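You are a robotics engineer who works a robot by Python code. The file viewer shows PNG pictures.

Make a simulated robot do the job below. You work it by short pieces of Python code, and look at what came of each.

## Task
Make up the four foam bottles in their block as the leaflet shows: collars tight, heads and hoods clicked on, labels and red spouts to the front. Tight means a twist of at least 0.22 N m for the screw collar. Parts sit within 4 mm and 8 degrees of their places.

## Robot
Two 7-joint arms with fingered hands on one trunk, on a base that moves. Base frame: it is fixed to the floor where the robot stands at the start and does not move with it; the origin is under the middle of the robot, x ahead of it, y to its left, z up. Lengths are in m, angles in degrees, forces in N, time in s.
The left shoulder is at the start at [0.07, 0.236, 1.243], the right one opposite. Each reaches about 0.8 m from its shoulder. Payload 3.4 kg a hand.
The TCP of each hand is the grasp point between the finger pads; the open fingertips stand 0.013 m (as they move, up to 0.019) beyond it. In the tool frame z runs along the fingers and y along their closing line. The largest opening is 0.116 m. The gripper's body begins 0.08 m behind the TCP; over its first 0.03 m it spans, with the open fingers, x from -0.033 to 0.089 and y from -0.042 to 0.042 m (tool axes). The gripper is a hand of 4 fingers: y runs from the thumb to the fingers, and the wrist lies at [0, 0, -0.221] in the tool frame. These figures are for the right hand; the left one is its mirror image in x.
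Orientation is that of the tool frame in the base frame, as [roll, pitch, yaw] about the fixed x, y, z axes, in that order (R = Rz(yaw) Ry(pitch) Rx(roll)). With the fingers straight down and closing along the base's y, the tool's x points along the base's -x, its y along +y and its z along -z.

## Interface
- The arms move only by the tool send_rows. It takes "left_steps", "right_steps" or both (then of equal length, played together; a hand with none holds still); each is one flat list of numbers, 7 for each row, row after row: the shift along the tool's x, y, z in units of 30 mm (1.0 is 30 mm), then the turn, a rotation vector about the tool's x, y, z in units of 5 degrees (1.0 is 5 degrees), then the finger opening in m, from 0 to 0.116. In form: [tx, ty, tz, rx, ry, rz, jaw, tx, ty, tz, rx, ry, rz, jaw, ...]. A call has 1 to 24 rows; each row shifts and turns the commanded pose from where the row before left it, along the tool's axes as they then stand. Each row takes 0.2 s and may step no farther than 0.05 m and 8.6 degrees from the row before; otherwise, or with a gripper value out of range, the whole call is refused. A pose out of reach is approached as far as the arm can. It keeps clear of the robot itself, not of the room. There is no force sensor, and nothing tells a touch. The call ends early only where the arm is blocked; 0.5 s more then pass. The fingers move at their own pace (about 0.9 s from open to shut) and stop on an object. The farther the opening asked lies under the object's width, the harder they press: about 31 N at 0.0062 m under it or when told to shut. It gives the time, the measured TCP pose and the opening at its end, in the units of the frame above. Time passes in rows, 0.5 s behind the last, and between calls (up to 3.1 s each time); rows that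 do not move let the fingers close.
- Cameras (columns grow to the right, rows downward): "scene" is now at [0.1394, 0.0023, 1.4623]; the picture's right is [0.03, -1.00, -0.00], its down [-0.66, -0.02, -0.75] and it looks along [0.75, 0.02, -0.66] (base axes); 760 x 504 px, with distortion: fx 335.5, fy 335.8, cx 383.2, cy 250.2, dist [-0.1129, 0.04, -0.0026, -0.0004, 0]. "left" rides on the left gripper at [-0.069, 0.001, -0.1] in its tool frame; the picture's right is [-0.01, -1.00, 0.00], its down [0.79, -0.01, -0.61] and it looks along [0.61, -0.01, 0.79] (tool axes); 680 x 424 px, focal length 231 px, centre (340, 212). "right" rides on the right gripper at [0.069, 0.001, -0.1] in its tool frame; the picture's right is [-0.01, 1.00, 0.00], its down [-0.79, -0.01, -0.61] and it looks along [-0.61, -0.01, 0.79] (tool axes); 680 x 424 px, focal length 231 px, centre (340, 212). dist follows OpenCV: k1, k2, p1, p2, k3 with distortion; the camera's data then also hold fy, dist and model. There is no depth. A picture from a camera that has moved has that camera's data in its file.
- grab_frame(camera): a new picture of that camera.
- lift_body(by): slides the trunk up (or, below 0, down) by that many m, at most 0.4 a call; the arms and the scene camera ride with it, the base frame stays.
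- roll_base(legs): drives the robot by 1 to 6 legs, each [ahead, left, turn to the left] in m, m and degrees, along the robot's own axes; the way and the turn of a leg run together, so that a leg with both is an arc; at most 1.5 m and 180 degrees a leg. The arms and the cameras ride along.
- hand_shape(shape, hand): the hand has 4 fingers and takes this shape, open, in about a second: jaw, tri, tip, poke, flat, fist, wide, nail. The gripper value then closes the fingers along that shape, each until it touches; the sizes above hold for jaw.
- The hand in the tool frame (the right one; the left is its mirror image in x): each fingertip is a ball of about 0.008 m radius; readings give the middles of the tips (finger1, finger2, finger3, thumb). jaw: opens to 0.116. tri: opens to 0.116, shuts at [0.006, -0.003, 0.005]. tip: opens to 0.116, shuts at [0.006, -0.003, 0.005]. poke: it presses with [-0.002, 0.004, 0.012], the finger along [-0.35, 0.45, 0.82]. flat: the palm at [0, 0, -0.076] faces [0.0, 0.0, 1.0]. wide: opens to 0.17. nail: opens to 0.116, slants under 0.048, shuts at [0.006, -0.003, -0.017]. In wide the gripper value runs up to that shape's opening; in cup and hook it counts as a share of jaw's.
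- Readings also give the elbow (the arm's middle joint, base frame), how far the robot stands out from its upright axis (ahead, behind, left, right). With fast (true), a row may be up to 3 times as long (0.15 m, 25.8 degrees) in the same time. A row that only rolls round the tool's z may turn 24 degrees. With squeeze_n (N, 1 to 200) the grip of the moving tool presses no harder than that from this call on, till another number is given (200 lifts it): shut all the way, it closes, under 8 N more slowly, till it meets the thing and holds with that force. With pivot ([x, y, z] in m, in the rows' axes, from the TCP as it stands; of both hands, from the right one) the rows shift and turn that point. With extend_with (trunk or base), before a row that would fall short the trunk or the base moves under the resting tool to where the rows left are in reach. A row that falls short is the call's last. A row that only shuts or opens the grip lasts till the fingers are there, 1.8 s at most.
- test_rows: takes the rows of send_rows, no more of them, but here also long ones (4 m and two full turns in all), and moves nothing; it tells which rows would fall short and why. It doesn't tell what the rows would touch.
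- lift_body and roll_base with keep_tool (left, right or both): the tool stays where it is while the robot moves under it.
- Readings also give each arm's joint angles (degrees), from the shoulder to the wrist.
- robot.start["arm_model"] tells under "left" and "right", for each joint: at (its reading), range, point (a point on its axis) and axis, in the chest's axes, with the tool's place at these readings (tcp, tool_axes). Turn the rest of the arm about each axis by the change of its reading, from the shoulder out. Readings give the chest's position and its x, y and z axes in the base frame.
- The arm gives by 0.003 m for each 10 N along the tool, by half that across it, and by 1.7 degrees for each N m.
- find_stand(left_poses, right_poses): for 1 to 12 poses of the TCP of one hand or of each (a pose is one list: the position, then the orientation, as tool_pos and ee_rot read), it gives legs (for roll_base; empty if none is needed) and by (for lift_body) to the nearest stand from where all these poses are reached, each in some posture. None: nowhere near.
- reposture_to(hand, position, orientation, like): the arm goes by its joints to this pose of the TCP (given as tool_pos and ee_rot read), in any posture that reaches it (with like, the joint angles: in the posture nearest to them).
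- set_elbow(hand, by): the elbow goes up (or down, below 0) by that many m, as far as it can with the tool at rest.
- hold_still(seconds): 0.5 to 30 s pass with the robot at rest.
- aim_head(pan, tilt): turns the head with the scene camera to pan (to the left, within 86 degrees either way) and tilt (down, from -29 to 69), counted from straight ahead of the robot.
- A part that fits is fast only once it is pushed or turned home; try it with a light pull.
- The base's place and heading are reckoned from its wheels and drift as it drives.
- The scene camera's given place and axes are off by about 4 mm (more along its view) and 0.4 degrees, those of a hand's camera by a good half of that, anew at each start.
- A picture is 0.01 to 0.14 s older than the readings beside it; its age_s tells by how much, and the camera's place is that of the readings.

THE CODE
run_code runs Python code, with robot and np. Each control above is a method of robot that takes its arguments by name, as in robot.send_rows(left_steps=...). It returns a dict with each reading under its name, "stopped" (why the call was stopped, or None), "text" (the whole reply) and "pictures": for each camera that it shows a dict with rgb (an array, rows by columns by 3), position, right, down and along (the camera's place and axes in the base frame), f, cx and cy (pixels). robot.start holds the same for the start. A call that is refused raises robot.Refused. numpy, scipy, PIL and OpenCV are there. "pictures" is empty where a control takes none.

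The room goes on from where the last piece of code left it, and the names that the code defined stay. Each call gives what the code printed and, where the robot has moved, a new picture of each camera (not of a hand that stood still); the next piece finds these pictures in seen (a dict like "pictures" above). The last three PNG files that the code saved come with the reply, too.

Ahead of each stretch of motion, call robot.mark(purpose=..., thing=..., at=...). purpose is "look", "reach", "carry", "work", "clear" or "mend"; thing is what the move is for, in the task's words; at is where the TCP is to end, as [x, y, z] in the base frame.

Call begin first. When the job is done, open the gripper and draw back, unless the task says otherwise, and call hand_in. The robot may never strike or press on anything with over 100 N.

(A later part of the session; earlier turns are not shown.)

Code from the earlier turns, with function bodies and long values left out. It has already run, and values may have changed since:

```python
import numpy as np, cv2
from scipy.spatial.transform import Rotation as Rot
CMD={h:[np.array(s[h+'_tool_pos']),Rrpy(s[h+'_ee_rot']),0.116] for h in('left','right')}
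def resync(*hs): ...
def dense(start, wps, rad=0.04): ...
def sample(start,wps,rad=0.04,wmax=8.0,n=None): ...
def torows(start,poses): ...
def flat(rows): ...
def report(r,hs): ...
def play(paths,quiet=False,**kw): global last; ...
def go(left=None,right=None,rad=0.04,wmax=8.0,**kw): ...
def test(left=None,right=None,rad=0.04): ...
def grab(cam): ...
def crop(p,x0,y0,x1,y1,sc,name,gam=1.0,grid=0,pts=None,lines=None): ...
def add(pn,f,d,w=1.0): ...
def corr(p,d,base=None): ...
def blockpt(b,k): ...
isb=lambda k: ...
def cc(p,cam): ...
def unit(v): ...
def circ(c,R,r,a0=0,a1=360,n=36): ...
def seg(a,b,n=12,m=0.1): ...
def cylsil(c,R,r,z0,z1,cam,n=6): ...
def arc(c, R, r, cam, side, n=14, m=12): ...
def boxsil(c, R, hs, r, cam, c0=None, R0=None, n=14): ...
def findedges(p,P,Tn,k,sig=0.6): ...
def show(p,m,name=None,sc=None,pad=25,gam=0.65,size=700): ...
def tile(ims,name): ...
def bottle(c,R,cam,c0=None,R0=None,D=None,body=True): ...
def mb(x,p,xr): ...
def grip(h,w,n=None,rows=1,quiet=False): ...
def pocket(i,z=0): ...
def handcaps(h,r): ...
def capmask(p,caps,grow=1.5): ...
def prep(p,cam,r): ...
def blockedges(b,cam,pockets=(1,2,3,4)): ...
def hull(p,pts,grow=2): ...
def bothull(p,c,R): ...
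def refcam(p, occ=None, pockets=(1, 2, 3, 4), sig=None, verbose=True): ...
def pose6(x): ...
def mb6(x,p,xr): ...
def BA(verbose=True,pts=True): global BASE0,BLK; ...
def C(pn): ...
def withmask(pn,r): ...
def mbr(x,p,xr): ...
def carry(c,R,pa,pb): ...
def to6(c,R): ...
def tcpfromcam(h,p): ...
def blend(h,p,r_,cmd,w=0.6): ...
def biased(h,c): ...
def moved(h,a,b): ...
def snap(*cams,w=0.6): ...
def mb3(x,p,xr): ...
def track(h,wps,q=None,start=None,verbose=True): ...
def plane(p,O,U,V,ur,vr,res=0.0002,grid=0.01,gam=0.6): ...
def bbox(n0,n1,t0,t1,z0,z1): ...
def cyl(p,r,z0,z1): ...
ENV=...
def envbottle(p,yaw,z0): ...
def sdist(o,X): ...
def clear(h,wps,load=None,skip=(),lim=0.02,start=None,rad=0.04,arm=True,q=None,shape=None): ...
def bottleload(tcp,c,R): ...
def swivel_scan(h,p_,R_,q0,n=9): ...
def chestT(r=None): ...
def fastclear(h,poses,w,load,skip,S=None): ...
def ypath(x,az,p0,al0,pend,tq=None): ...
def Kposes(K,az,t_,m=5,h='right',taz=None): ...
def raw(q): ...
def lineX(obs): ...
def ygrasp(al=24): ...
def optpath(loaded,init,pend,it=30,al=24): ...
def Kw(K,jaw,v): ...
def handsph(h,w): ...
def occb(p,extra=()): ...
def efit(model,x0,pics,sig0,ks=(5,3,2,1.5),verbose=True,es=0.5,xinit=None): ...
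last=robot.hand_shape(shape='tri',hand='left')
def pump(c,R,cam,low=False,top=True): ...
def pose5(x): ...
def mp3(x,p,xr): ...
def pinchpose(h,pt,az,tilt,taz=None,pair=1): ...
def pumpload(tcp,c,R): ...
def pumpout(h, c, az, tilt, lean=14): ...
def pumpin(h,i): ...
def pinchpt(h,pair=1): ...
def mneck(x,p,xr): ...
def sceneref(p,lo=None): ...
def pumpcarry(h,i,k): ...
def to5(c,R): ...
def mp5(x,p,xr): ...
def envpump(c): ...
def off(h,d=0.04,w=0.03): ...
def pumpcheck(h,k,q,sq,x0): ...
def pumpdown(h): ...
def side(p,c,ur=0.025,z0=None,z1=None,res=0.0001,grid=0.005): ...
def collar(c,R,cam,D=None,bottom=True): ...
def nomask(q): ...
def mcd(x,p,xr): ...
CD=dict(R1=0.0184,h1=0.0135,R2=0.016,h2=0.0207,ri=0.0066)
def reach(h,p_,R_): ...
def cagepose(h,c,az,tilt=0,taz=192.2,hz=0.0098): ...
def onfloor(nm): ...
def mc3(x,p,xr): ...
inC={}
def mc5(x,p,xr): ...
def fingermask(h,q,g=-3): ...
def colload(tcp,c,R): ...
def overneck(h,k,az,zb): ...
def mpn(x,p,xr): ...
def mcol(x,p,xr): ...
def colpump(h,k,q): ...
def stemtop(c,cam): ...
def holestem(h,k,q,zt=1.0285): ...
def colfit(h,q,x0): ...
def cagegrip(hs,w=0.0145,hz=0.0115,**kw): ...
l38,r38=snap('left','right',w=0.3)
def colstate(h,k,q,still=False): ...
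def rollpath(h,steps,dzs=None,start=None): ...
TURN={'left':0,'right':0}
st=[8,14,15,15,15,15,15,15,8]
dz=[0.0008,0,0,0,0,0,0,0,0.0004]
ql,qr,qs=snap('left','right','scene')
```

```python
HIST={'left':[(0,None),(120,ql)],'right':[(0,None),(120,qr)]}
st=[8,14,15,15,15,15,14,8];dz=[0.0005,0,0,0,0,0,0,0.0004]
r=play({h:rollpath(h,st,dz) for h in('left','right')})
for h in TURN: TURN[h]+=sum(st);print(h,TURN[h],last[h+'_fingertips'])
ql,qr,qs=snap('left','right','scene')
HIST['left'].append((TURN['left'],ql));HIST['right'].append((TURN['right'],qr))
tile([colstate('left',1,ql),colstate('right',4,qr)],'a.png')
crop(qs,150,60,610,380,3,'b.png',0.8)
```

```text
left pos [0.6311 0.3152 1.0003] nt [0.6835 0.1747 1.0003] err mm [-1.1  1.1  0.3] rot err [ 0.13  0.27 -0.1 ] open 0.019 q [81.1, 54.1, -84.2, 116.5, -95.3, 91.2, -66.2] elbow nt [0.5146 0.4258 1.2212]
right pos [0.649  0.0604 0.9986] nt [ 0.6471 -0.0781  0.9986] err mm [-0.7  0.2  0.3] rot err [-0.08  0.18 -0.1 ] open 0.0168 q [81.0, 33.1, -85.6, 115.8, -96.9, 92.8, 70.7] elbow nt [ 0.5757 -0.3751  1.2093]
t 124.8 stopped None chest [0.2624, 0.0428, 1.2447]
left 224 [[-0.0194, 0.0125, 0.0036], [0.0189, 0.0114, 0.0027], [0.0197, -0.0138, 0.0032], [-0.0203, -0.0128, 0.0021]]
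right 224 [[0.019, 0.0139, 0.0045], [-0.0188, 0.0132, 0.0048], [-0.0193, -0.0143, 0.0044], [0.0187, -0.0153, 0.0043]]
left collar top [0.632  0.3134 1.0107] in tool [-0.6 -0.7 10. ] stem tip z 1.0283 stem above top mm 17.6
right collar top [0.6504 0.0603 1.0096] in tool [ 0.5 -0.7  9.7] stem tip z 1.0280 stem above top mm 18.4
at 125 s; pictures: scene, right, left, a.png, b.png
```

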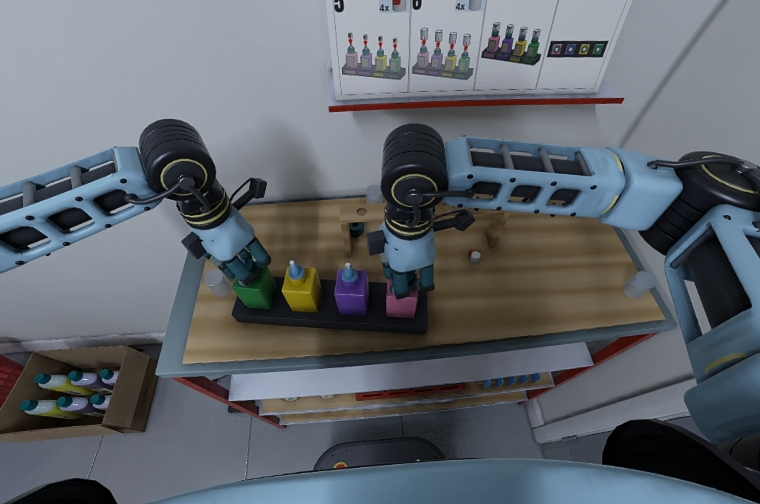

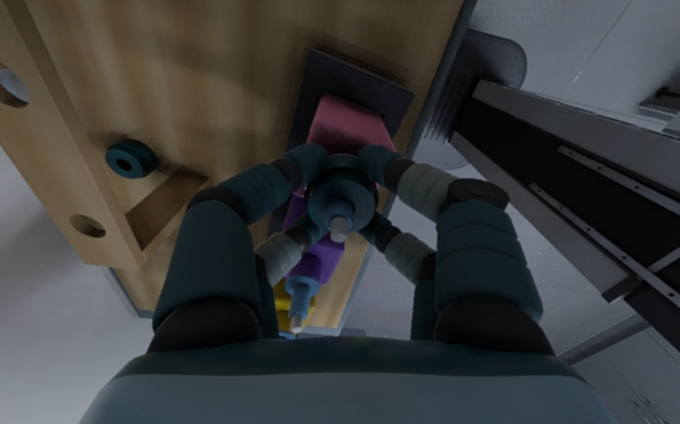

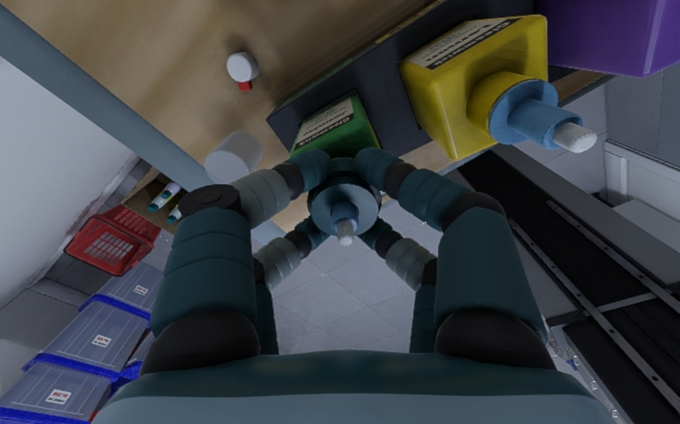

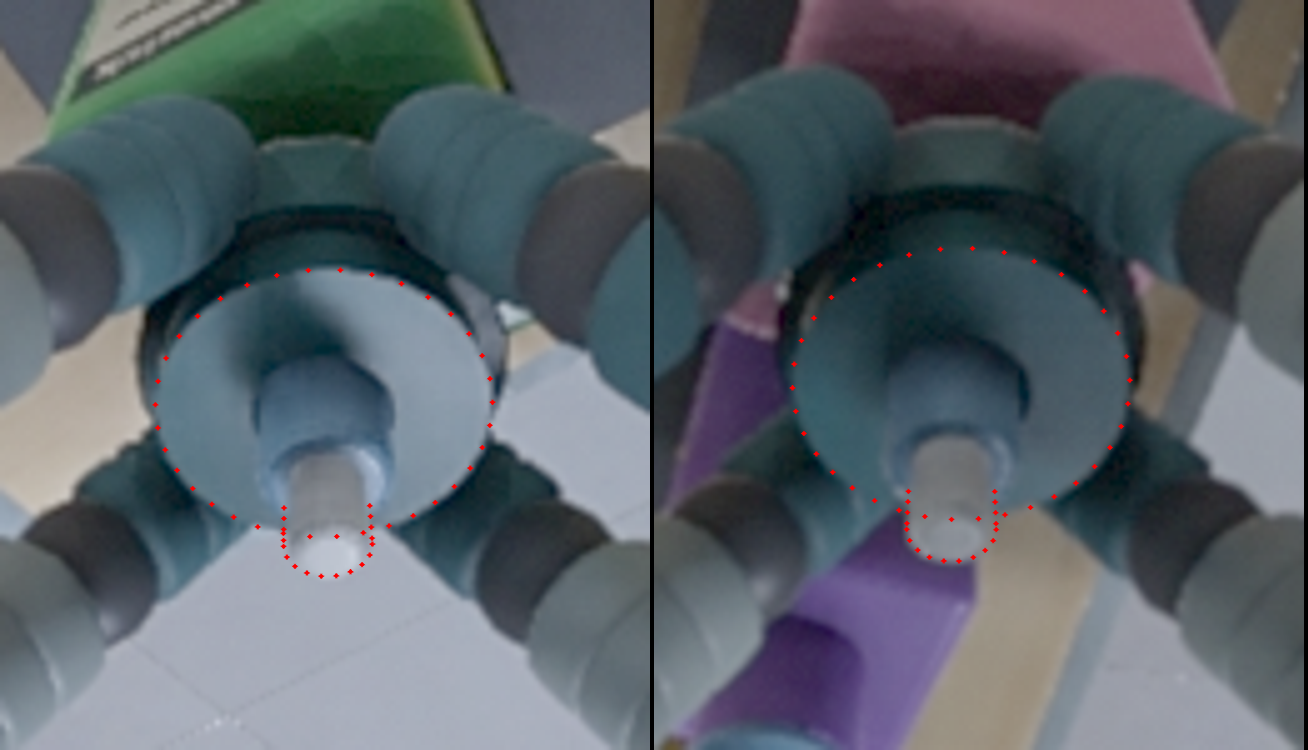

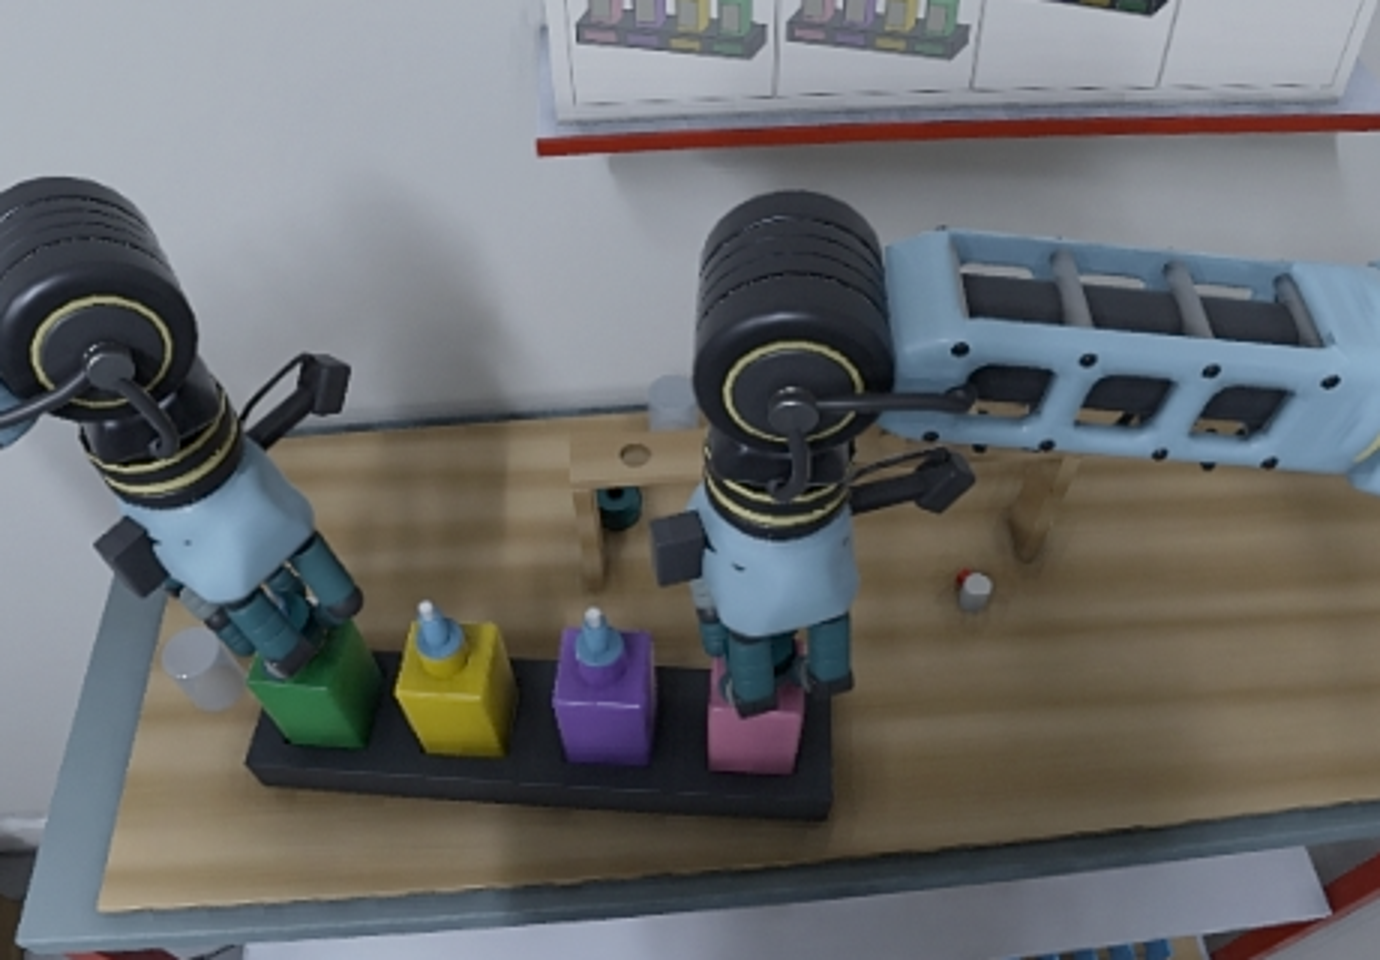

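```python
st=[8,14,15,15,15,14,10,5];dz=[0.0002,0,0,0,0,0,0,0.0002]
r=play({h:rollpath(h,st,dz) for h in('left','right')})
for h in TURN: TURN[h]+=sum(st);print(h,TURN[h],last[h+'_fingertips'])
ql,qr,qs=snap('left','right','scene')
HIST['left'].append((TURN['left'],ql));HIST['right'].append((TURN['right'],qr))
tile([colstate('left',1,ql),colstate('right',4,qr)],'a.png')
crop(qs,150,60,610,380,3,'b.png',0.8)
```

```text
left pos [0.6325 0.3151 0.9987] nt [0.6848 0.1743 0.9987] err mm [ 0.3  1.  -0.9] rot err [-0.03  0.14  0.2 ] open 0.0188 q [82.7, 54.4, -86.1, 116.6, -94.8, 90.1, -162.0] elbow nt [0.5178 0.4291 1.2257]
right pos [0.6506 0.061  0.9971] nt [ 0.6488 -0.0779  0.9971] err mm [ 0.9  0.8 -0.8] rot err [-0.1  -0.03  0.1 ] open 0.0175 q [79.0, 32.7, -83.6, 115.6, -98.3, 94.4, 166.3] elbow nt [ 0.5757 -0.3729  1.1986]
t 127.0 stopped None chest [0.2638, 0.043, 1.2444]
left 320 [[-0.0194, 0.0125, 0.0036], [0.0189, 0.0114, 0.0027], [0.0197, -0.0138, 0.0032], [-0.0194, -0.0126, 0.0025]]
right 320 [[0.019, 0.0139, 0.0045], [-0.0188, 0.0132, 0.0048], [-0.0193, -0.0143, 0.0044], [0.0195, -0.0149, 0.0024]]
left collar top [0.6311 0.3146 1.0098] in tool [-0.5 -0.8 10. ] stem tip z 1.0288 stem above top mm 19.1
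right collar top [0.6501 0.0602 1.0082] in tool [ 0.  -0.4 10.2] stem tip z 1.0281 stem above top mm 19.9
at 127 s; pictures: scene, right, left, a.png, b.png
```

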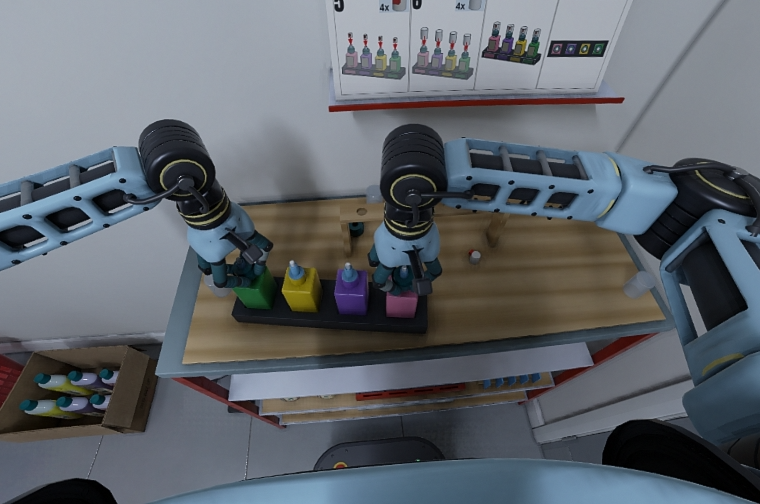

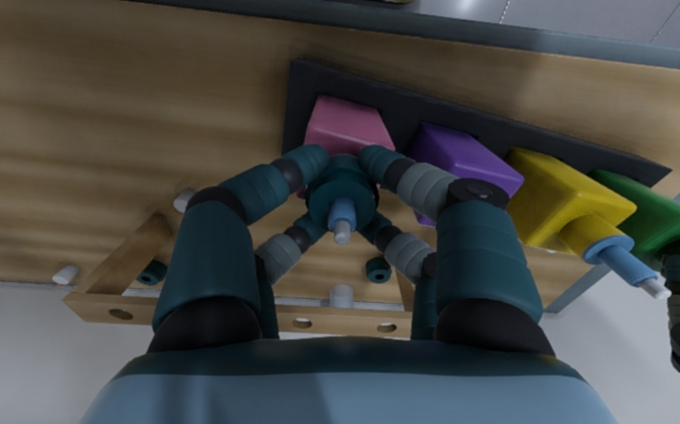

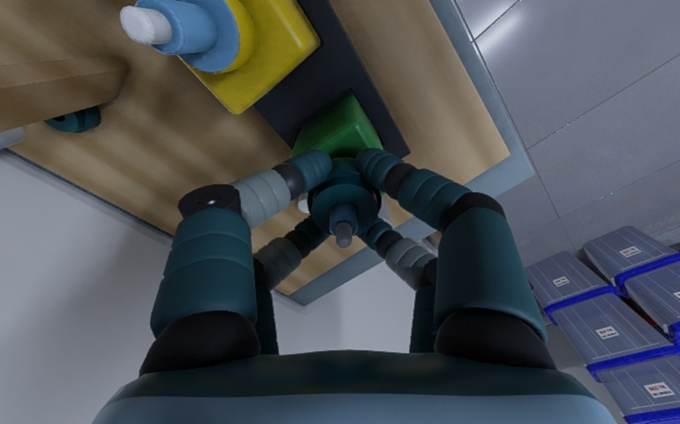

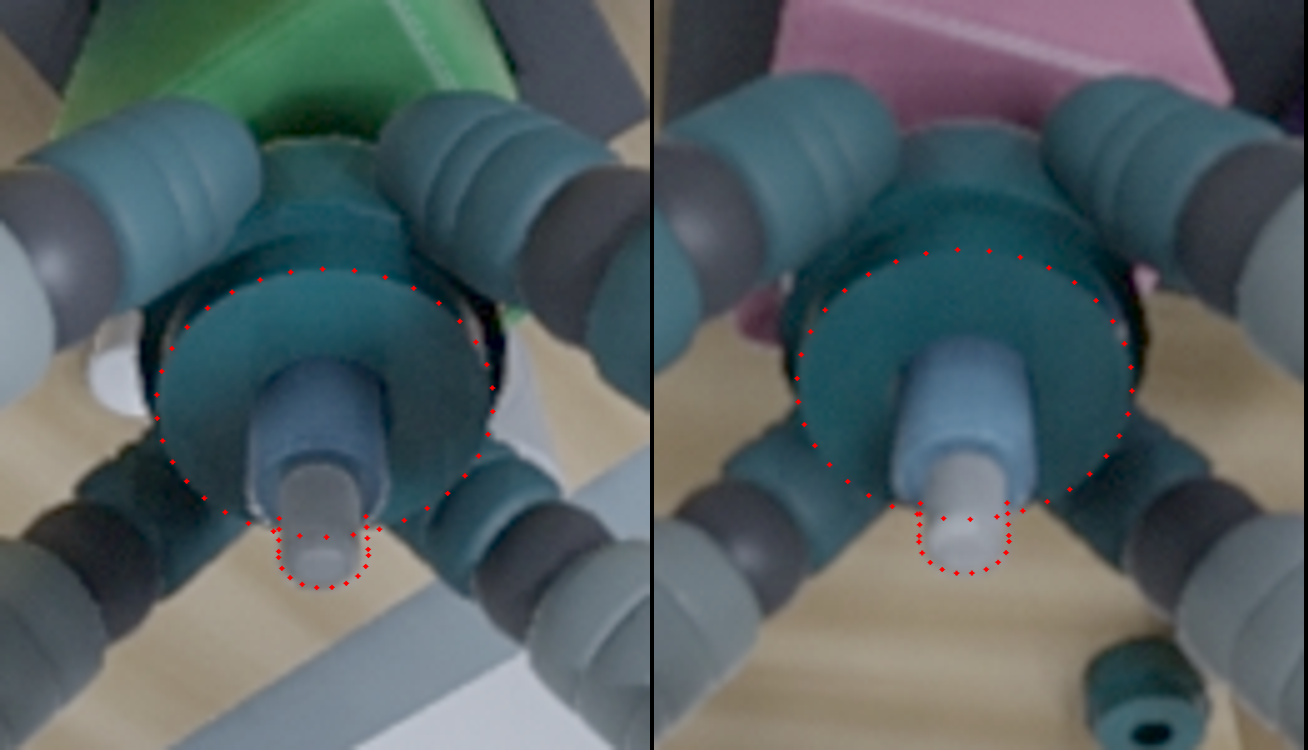

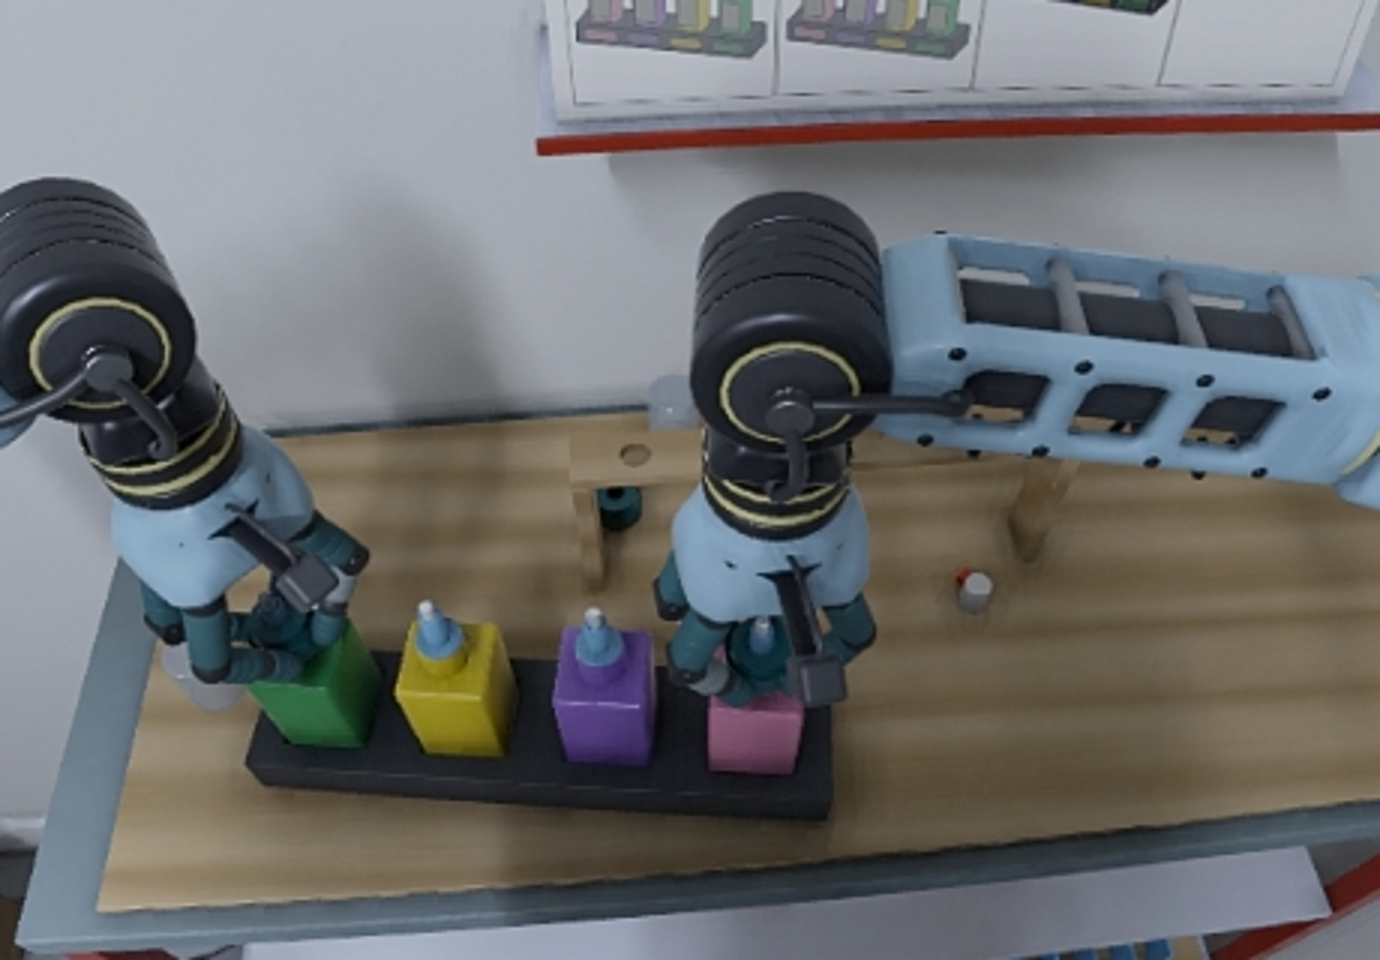

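```python
def unwindpath(h,tot,w=0.036,wc=0.0145,dz=0.0):
    n=int(np.ceil((tot-24)/23.5));s=[-12]+[-(tot-24)/n]*n+[-12]
    P_=[[CMD[h][0],CMD[h][1],w]];P_+=rollpath(h,s,start=P_[0]);P_.append([P_[-1][0],P_[-1][1],P_[-1][2]]);P_.append([P_[-1][0],P_[-1][1],wc]);return P_
for h,k in(('left',1),('right',4)):
    pp=unwindpath(h,325)
    clear(h,[tuple(x) for x in pp[1:-2]],skip=('P%d'%k,),lim=0.02,rad=0.001,start=pp[0])
print(ENV['green'])
```

```text
left clear: green/tip 11@3, green/finger 17@1
   ik err 0.0001 q end [ 76.  53. -79. 116. -97.  94. 162.] q4 min 116 q6 max 94 |q7| max 162
right clear: pink/tip 8@8, pink/finger 16@8, P3/finger 19@41
   ik err 0.0001 q end [  87.   33.  -92.  115.  -93.   88. -159.] q4 min 115 q6 max 94 |q7| max 161
[('box', array([0.6319, 0.3146, 0.928 ]), array([[ 0.9978, -0.0667,  0.    ],
       [ 0.0667,  0.9978,  0.    ],
       [ 0.    ,  0.    ,  1.    ]]), array([0.0241, 0.0241, 0.048 ])), ('cyl', array([0.6319, 0.3146, 0.986 ]), 0.0125, 0.010000000000000009)]
at 127 s; pictures: none, as the robot has not moved
```

```python
robot.mark(purpose='work',thing='screw collars on the green and pink bottles (fresh grip)',at=[float(x) for x in CMD['right'][0]])
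r=play({h:unwindpath(h,320) for h in('left','right')})
for h in TURN: print(h,TURN[h],last[h+'_fingertips'])
ql,qr,qs=snap('left','right','scene')
HIST['left'].append((TURN['left'],ql));HIST['right'].append((TURN['right'],qr))
tile([colstate('left',1,ql,True),colstate('right',4,qr,True)],'a.png')
crop(qs,150,60,610,380,3,'b.png',0.8)
```

```text
left pos [0.632  0.3155 0.9987] nt [0.6844 0.1748 0.9987] err mm [-0.2  1.4 -0.9] rot err [0.1  0.03 0.2 ] open 0.0219 q [79.0, 54.4, -81.5, 117.0, -96.1, 92.4, 157.9] elbow nt [0.5135 0.4282 1.2085]
right pos [0.6507 0.0608 0.9971] nt [ 0.6489 -0.0781  0.9971] err mm [ 1.   0.6 -0.8] rot err [-0.15  0.17 -0.1 ] open 0.018 q [87.0, 33.1, -91.2, 115.6, -93.4, 88.7, -153.0] elbow nt [ 0.5795 -0.3731  1.229 ]
t 133.0 stopped None chest [0.2643, 0.0416, 1.243]
left 320 [[-0.019, 0.013, 0.002], [0.0191, 0.0107, 0.0018], [0.0189, -0.0126, 0.0023], [-0.0201, -0.0127, 0.0008]]
right 320 [[0.0197, 0.0147, 0.0039], [-0.0188, 0.014, 0.0025], [-0.0189, -0.0134, 0.0028], [0.0188, -0.0128, 0.0033]]
left collar top [0.6313 0.3149 1.0095] in tool [-0.6 -0.8 10.5] stem tip z 1.0291 stem above top mm 19.7
right collar top [0.6507 0.0613 1.0096] in tool [-0.5  0.8  9.1] stem tip z 1.0249 stem above top mm 15.2
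at 133 s; pictures: scene, right, left, a.png, b.png
```

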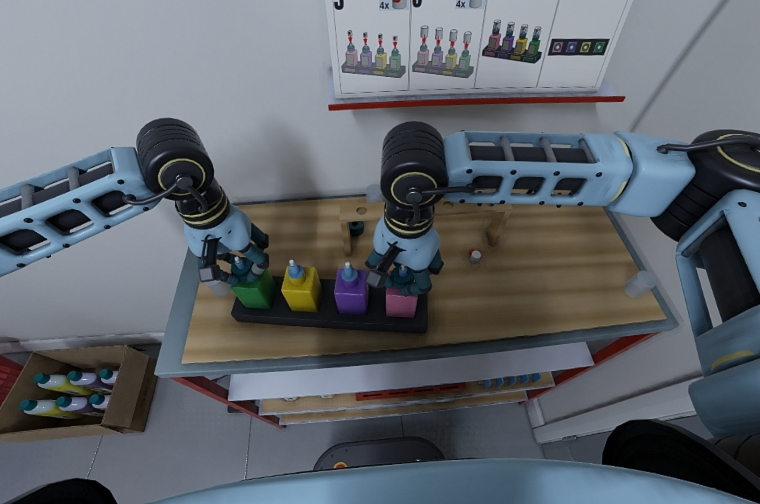

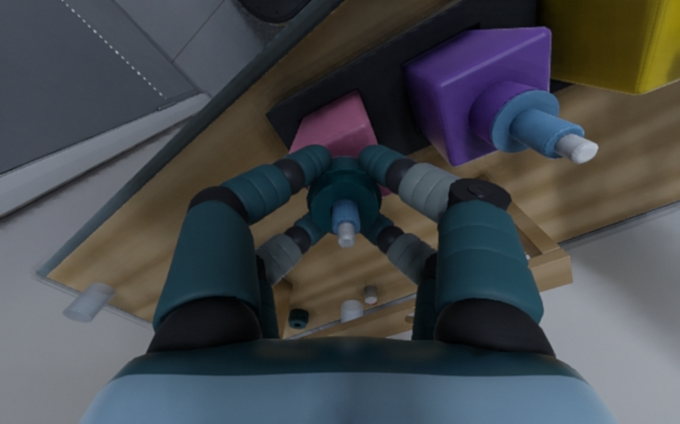

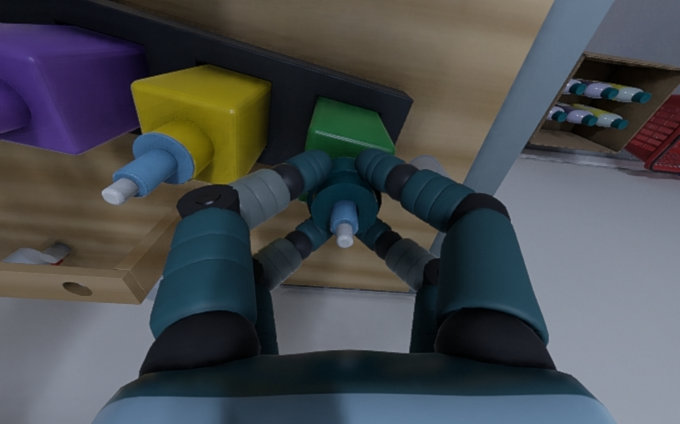

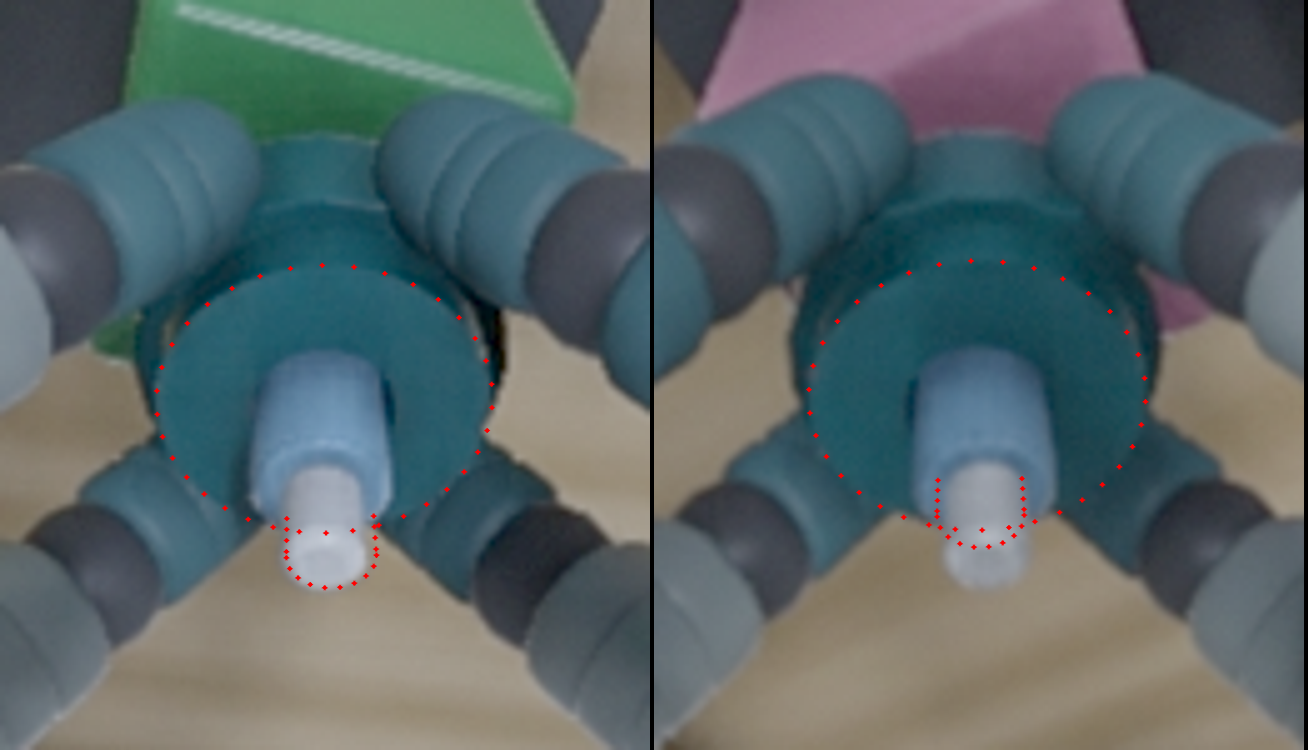

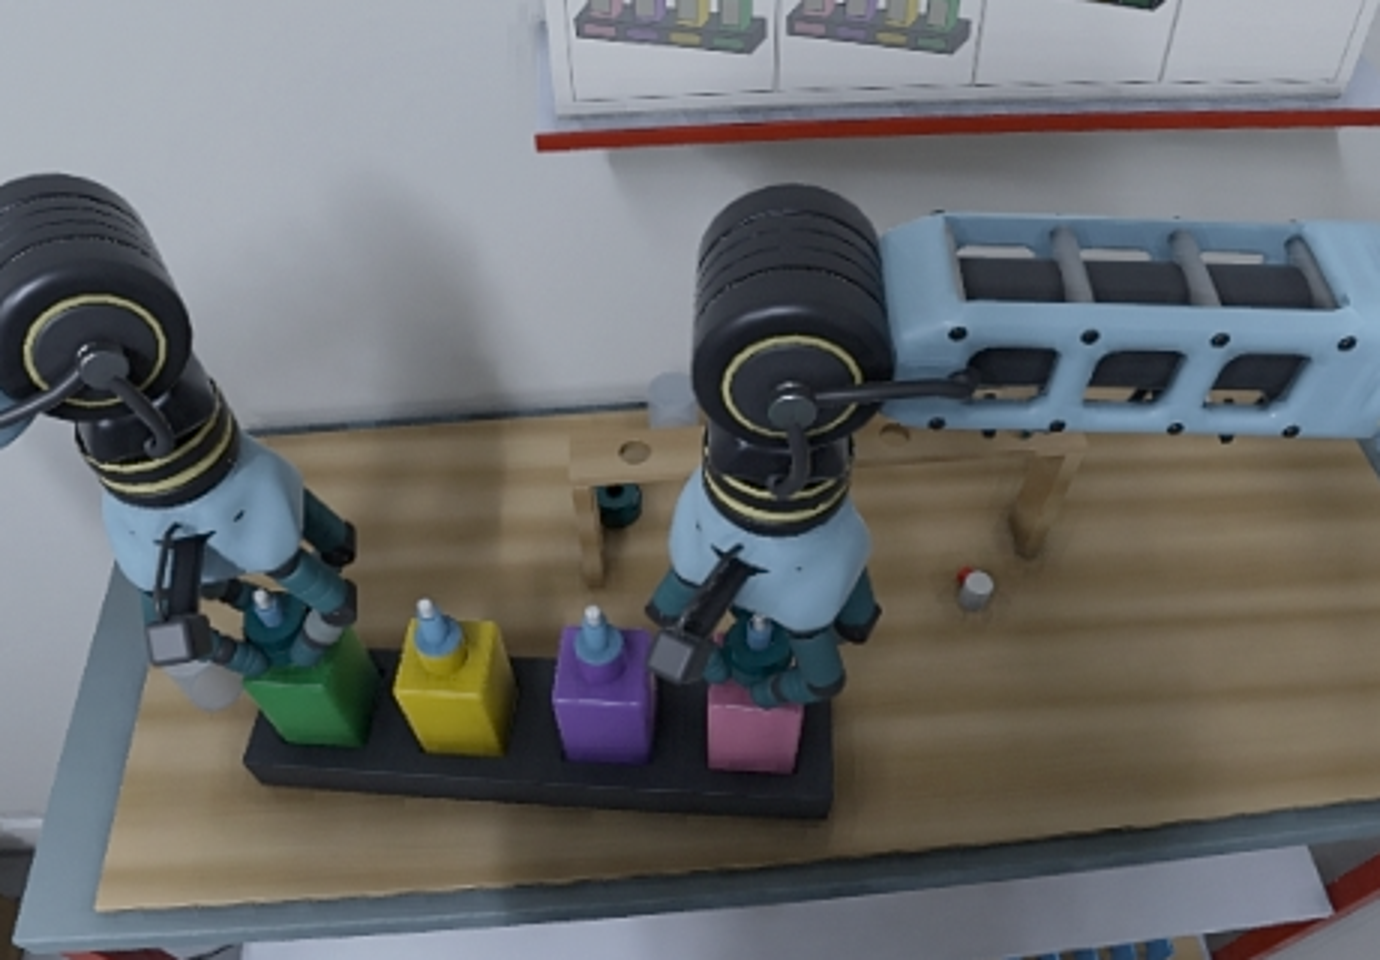

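```python
SAT={'left':0.0197,'right':0.020}
def colstate(h,k,q,still=False,sat=None):
    c0_=inC[h][0] if still else carry(*inC[h][0],inC[h][1],q)
    xc=efit(lambda x,p,xr:[circ(x,np.eye(3),CD['R2'],n=36)],c0_[0]+c0_[1][:,2]*CD['h2'],[nomask(q)],[.002,.002,.002],ks=(6,4,3,2,1.5),verbose=False)
    top=xc;c=top-[0,0,CD['h2']];inC[h]=((c,np.eye(3)),q)
    def ms(x,p,xr): return[arc(x,np.eye(3),0.0037,p['position'],-1,10,0)]+cylsil(x,np.eye(3),0.0037,-0.005,0,p['position'],4)
    st=efit(ms,top+[0,0,sat or SAT[h]],[nomask(q)],[.0002,.0002,.004],ks=(4,3,2,1.5),verbose=False)
    SAT[h]=st[2]-top[2]
    print(h,'collar top',top,'in tool',np.round((c-q['tcp'][0])@q['tcp'][1]*1000,1),'stem tip z %.4f'%st[2],'stem above top mm %.1f'%((st[2]-top[2])*1000))
    return crop(q,280,130,410,280,5,None,0.55,pts=np.vstack([a for a,b in [circ(top,np.eye(3),CD['R2'])]+ms(st,q,0)]))
colstate('right',4,qr,True)
def turn(hs,tot,ks,pitch=0.003,pre=0.0):
    global ql,qr,qs
    if tot<=17: st=[tot/2]*2
    else:
        n=int(np.ceil((tot-16)/15));st=[8]+[(tot-16)/n]*n+[8]
    d=pitch*tot/360;dz=[d/2+pre]+[0]*(len(st)-2)+[d/2]
    play({h:rollpath(h,st,dz) for h in hs})
    ims=[]
    for h in hs:
        TURN[h]+=tot;print(h,TURN[h],last[h+'_fingertips'])
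        q=snap(h)[0];HIST[h].append((TURN[h],q));ims.append(colstate(h,ks[h],q,sat=SAT[h]+d))
        a,Ra=tcpfromcam(h,grab(h));print('   cam-based yaw err',np.round(np.degrees(Rot.from_matrix(Ra@CMD[h][1].T).as_rotvec()),2))
    tile(ims,'a.png');qs=snap('scene')[0];crop(qs,150,60,610,380,3,'b.png',0.8)
KS={'left':1,'right':4}
robot.mark(purpose='work',thing='screw collars on the green and pink bottles',at=[float(x) for x in CMD['right'][0]])
turn(['left','right'],120,KS)
```

```text
right collar top [0.6506 0.0613 1.0097] in tool [-0.4  0.9  9. ] stem tip z 1.0296 stem above top mm 19.9
left pos [0.6321 0.3161 0.9978] nt [0.6846 0.1754 0.9978] err mm [-0.1  2.  -0.8] rot err [-0.27  0.16  0.1 ] open 0.0219 q [80.0, 54.3, -83.0, 116.6, -95.6, 91.6, 37.7] elbow nt [0.5141 0.4275 1.214 ]
right pos [0.6504 0.0601 0.9974] nt [ 0.6484 -0.0787  0.9974] err mm [ 0.7 -0.1  0.5] rot err [-0.11  0.3  -0.  ] open 0.017 q [84.5, 33.2, -89.0, 115.5, -94.8, 90.1, -33.6] elbow nt [ 0.5772 -0.378   1.2211]
t 135.4 stopped None chest [0.2637, 0.0434, 1.2436]
left 440 [[-0.019, 0.013, 0.002], [0.0191, 0.0107, 0.0018], [0.0189, -0.0126, 0.0023], [-0.0201, -0.0127, 0.0008]]
left collar top [0.6329 0.3158 1.0093] in tool [-1.2 -0.7  9.7] stem tip z 1.0294 stem above top mm 20.1
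   cam-based yaw err [-0.01  0.2   0.17]
right 440 [[0.0201, 0.0159, 0.0044], [-0.0192, 0.0144, 0.0042], [-0.0187, -0.0148, 0.0044], [0.0193, -0.0144, 0.0044]]
right collar top [0.6506 0.0602 1.0089] in tool [0.4 0.7 8.8] stem tip z 1.0281 stem above top mm 19.2
   cam-based yaw err [-0.    0.48  0.14]
at 135 s; pictures: scene, right, left, a.png, b.png
```

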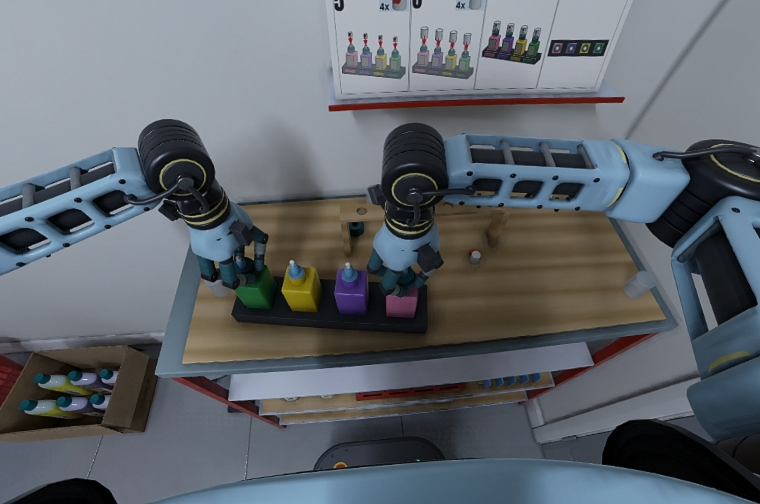

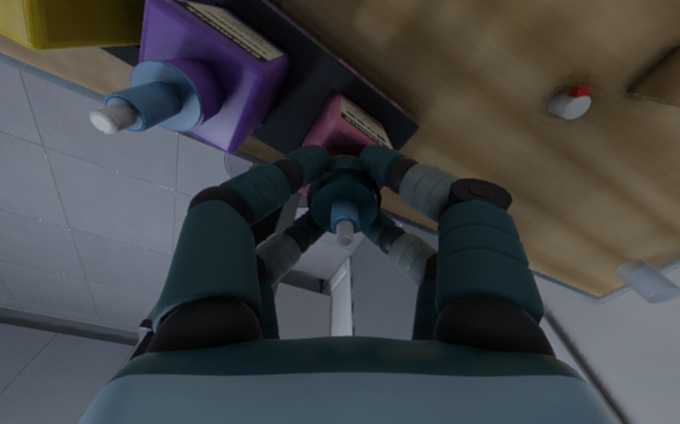

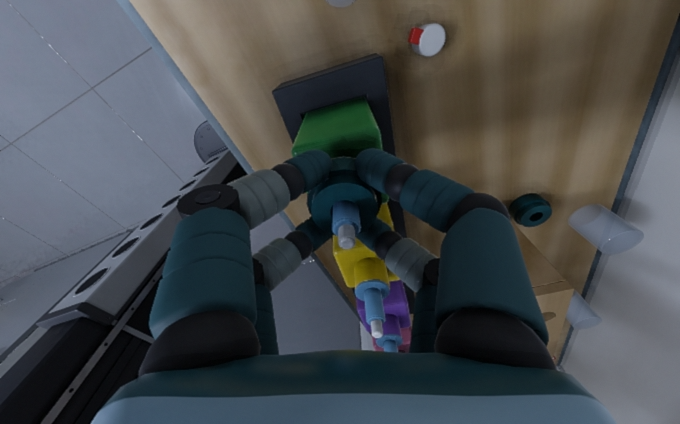

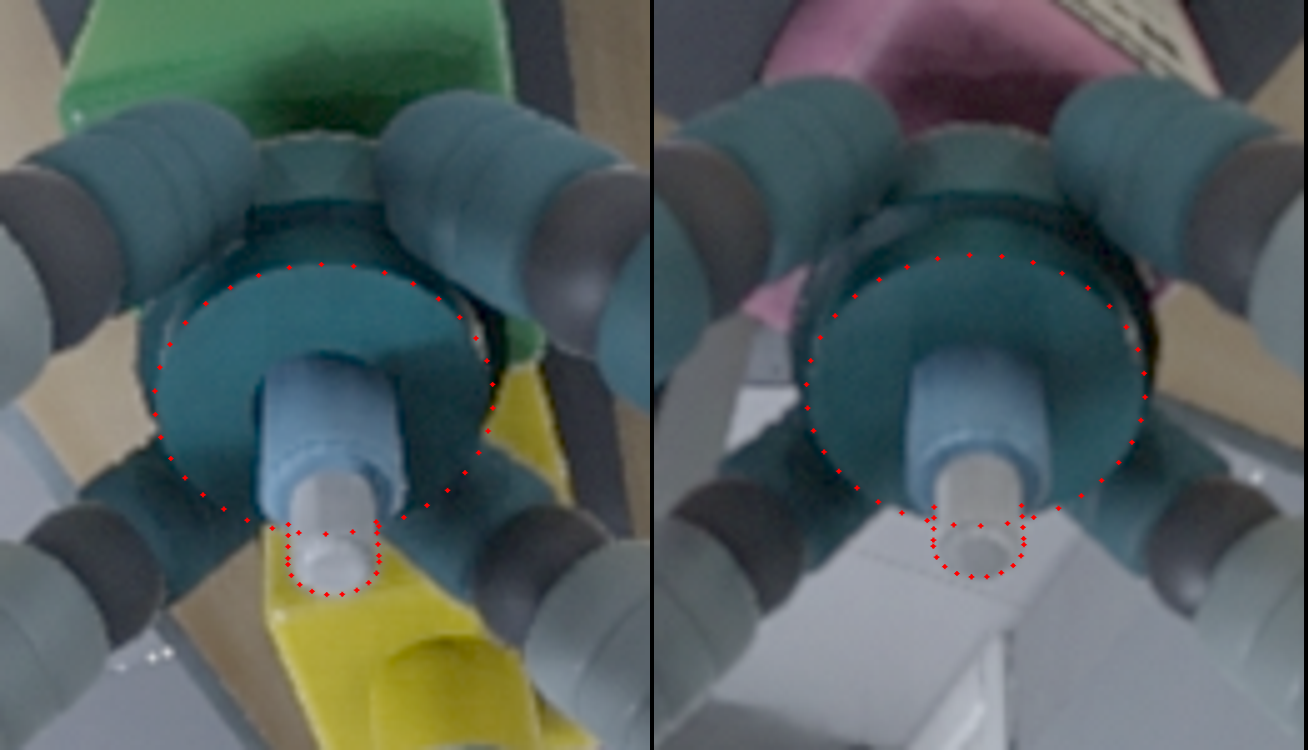

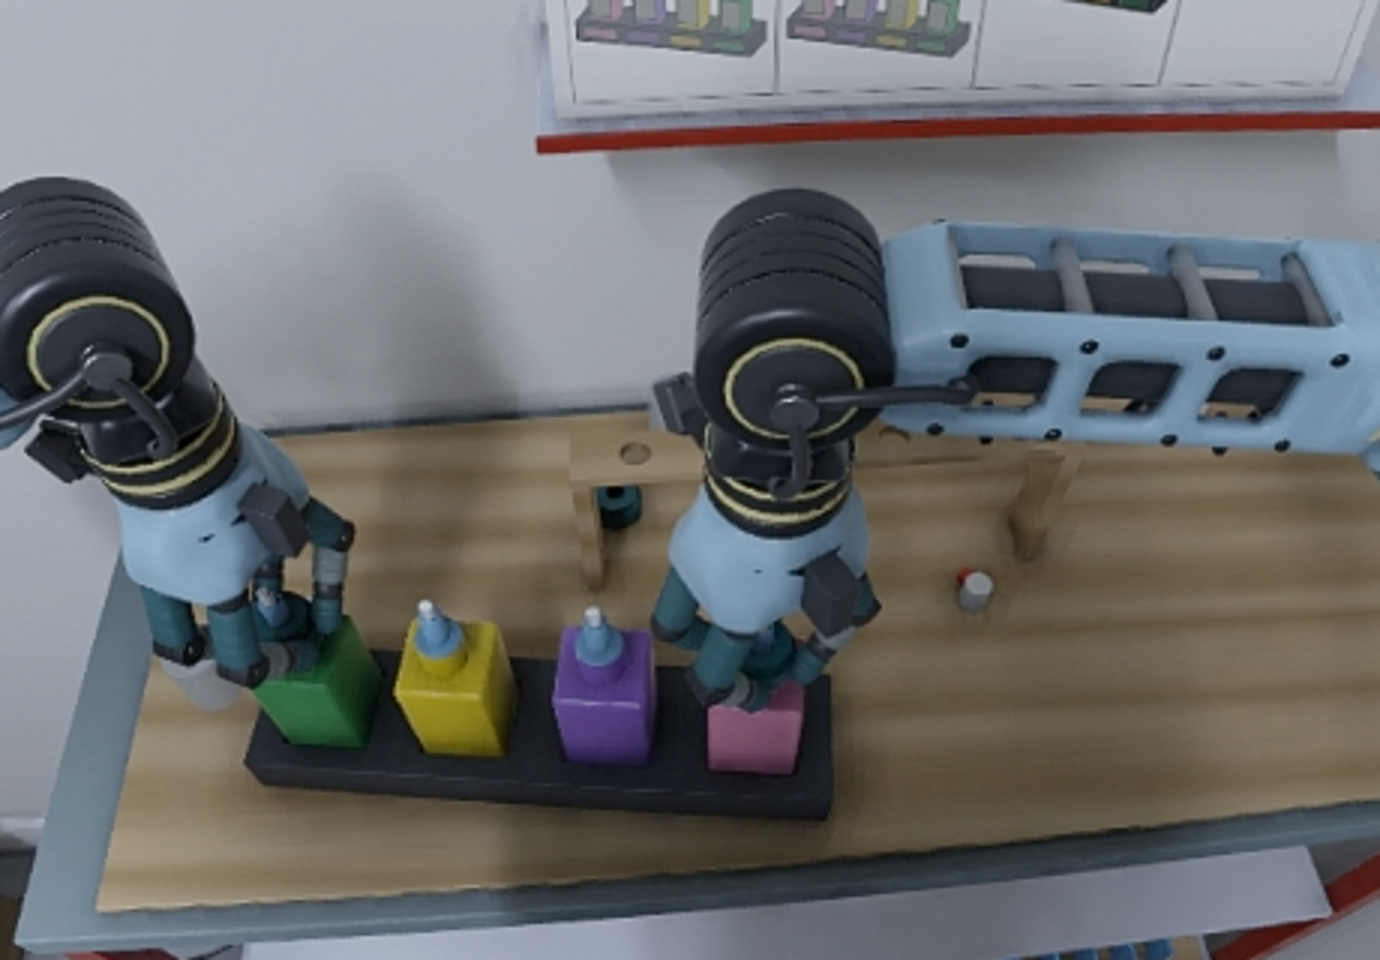

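```python
turn(['left','right'],104,KS)
```

```text
left pos [0.6323 0.3159 0.9975] nt [0.6848 0.1751 0.9975] err mm [ 0.1  1.8 -0.3] rot err [-0.05  0.13  0.3 ] open 0.0219 q [82.3, 54.2, -85.2, 116.6, -94.7, 90.8, -65.8] elbow nt [0.5121 0.4278 1.2168]
right pos [0.6492 0.0615 0.9956] nt [ 0.6475 -0.0771  0.9956] err mm [-0.5  1.3 -0.4] rot err [0.16 0.62 0.1 ] open 0.0169 q [82.0, 33.3, -86.4, 115.6, -96.1, 92.0, 70.2] elbow nt [ 0.5766 -0.3763  1.2132]
t 138.4 stopped None chest [0.2624, 0.043, 1.2411]
left 544 [[-0.019, 0.013, 0.002], [0.0191, 0.0107, 0.0018], [0.0189, -0.0126, 0.0023], [-0.0194, -0.0148, 0.0017]]
left collar top [0.6328 0.3134 1.0085] in tool [-1.1 -0.7 10. ] stem tip z 1.0288 stem above top mm 20.3
   cam-based yaw err [0.15 0.22 0.47]
right 544 [[0.0192, 0.0156, 0.0046], [-0.0191, 0.0134, 0.0046], [-0.0188, -0.0139, 0.0033], [0.0193, -0.0144, 0.0044]]
right collar top [0.6491 0.0605 1.0081] in tool [0.  0.5 8.6] stem tip z 1.0292 stem above top mm 21.2
   cam-based yaw err [0.12 0.38 0.08]
at 138 s; pictures: scene, right, left, a.png, b.png
```

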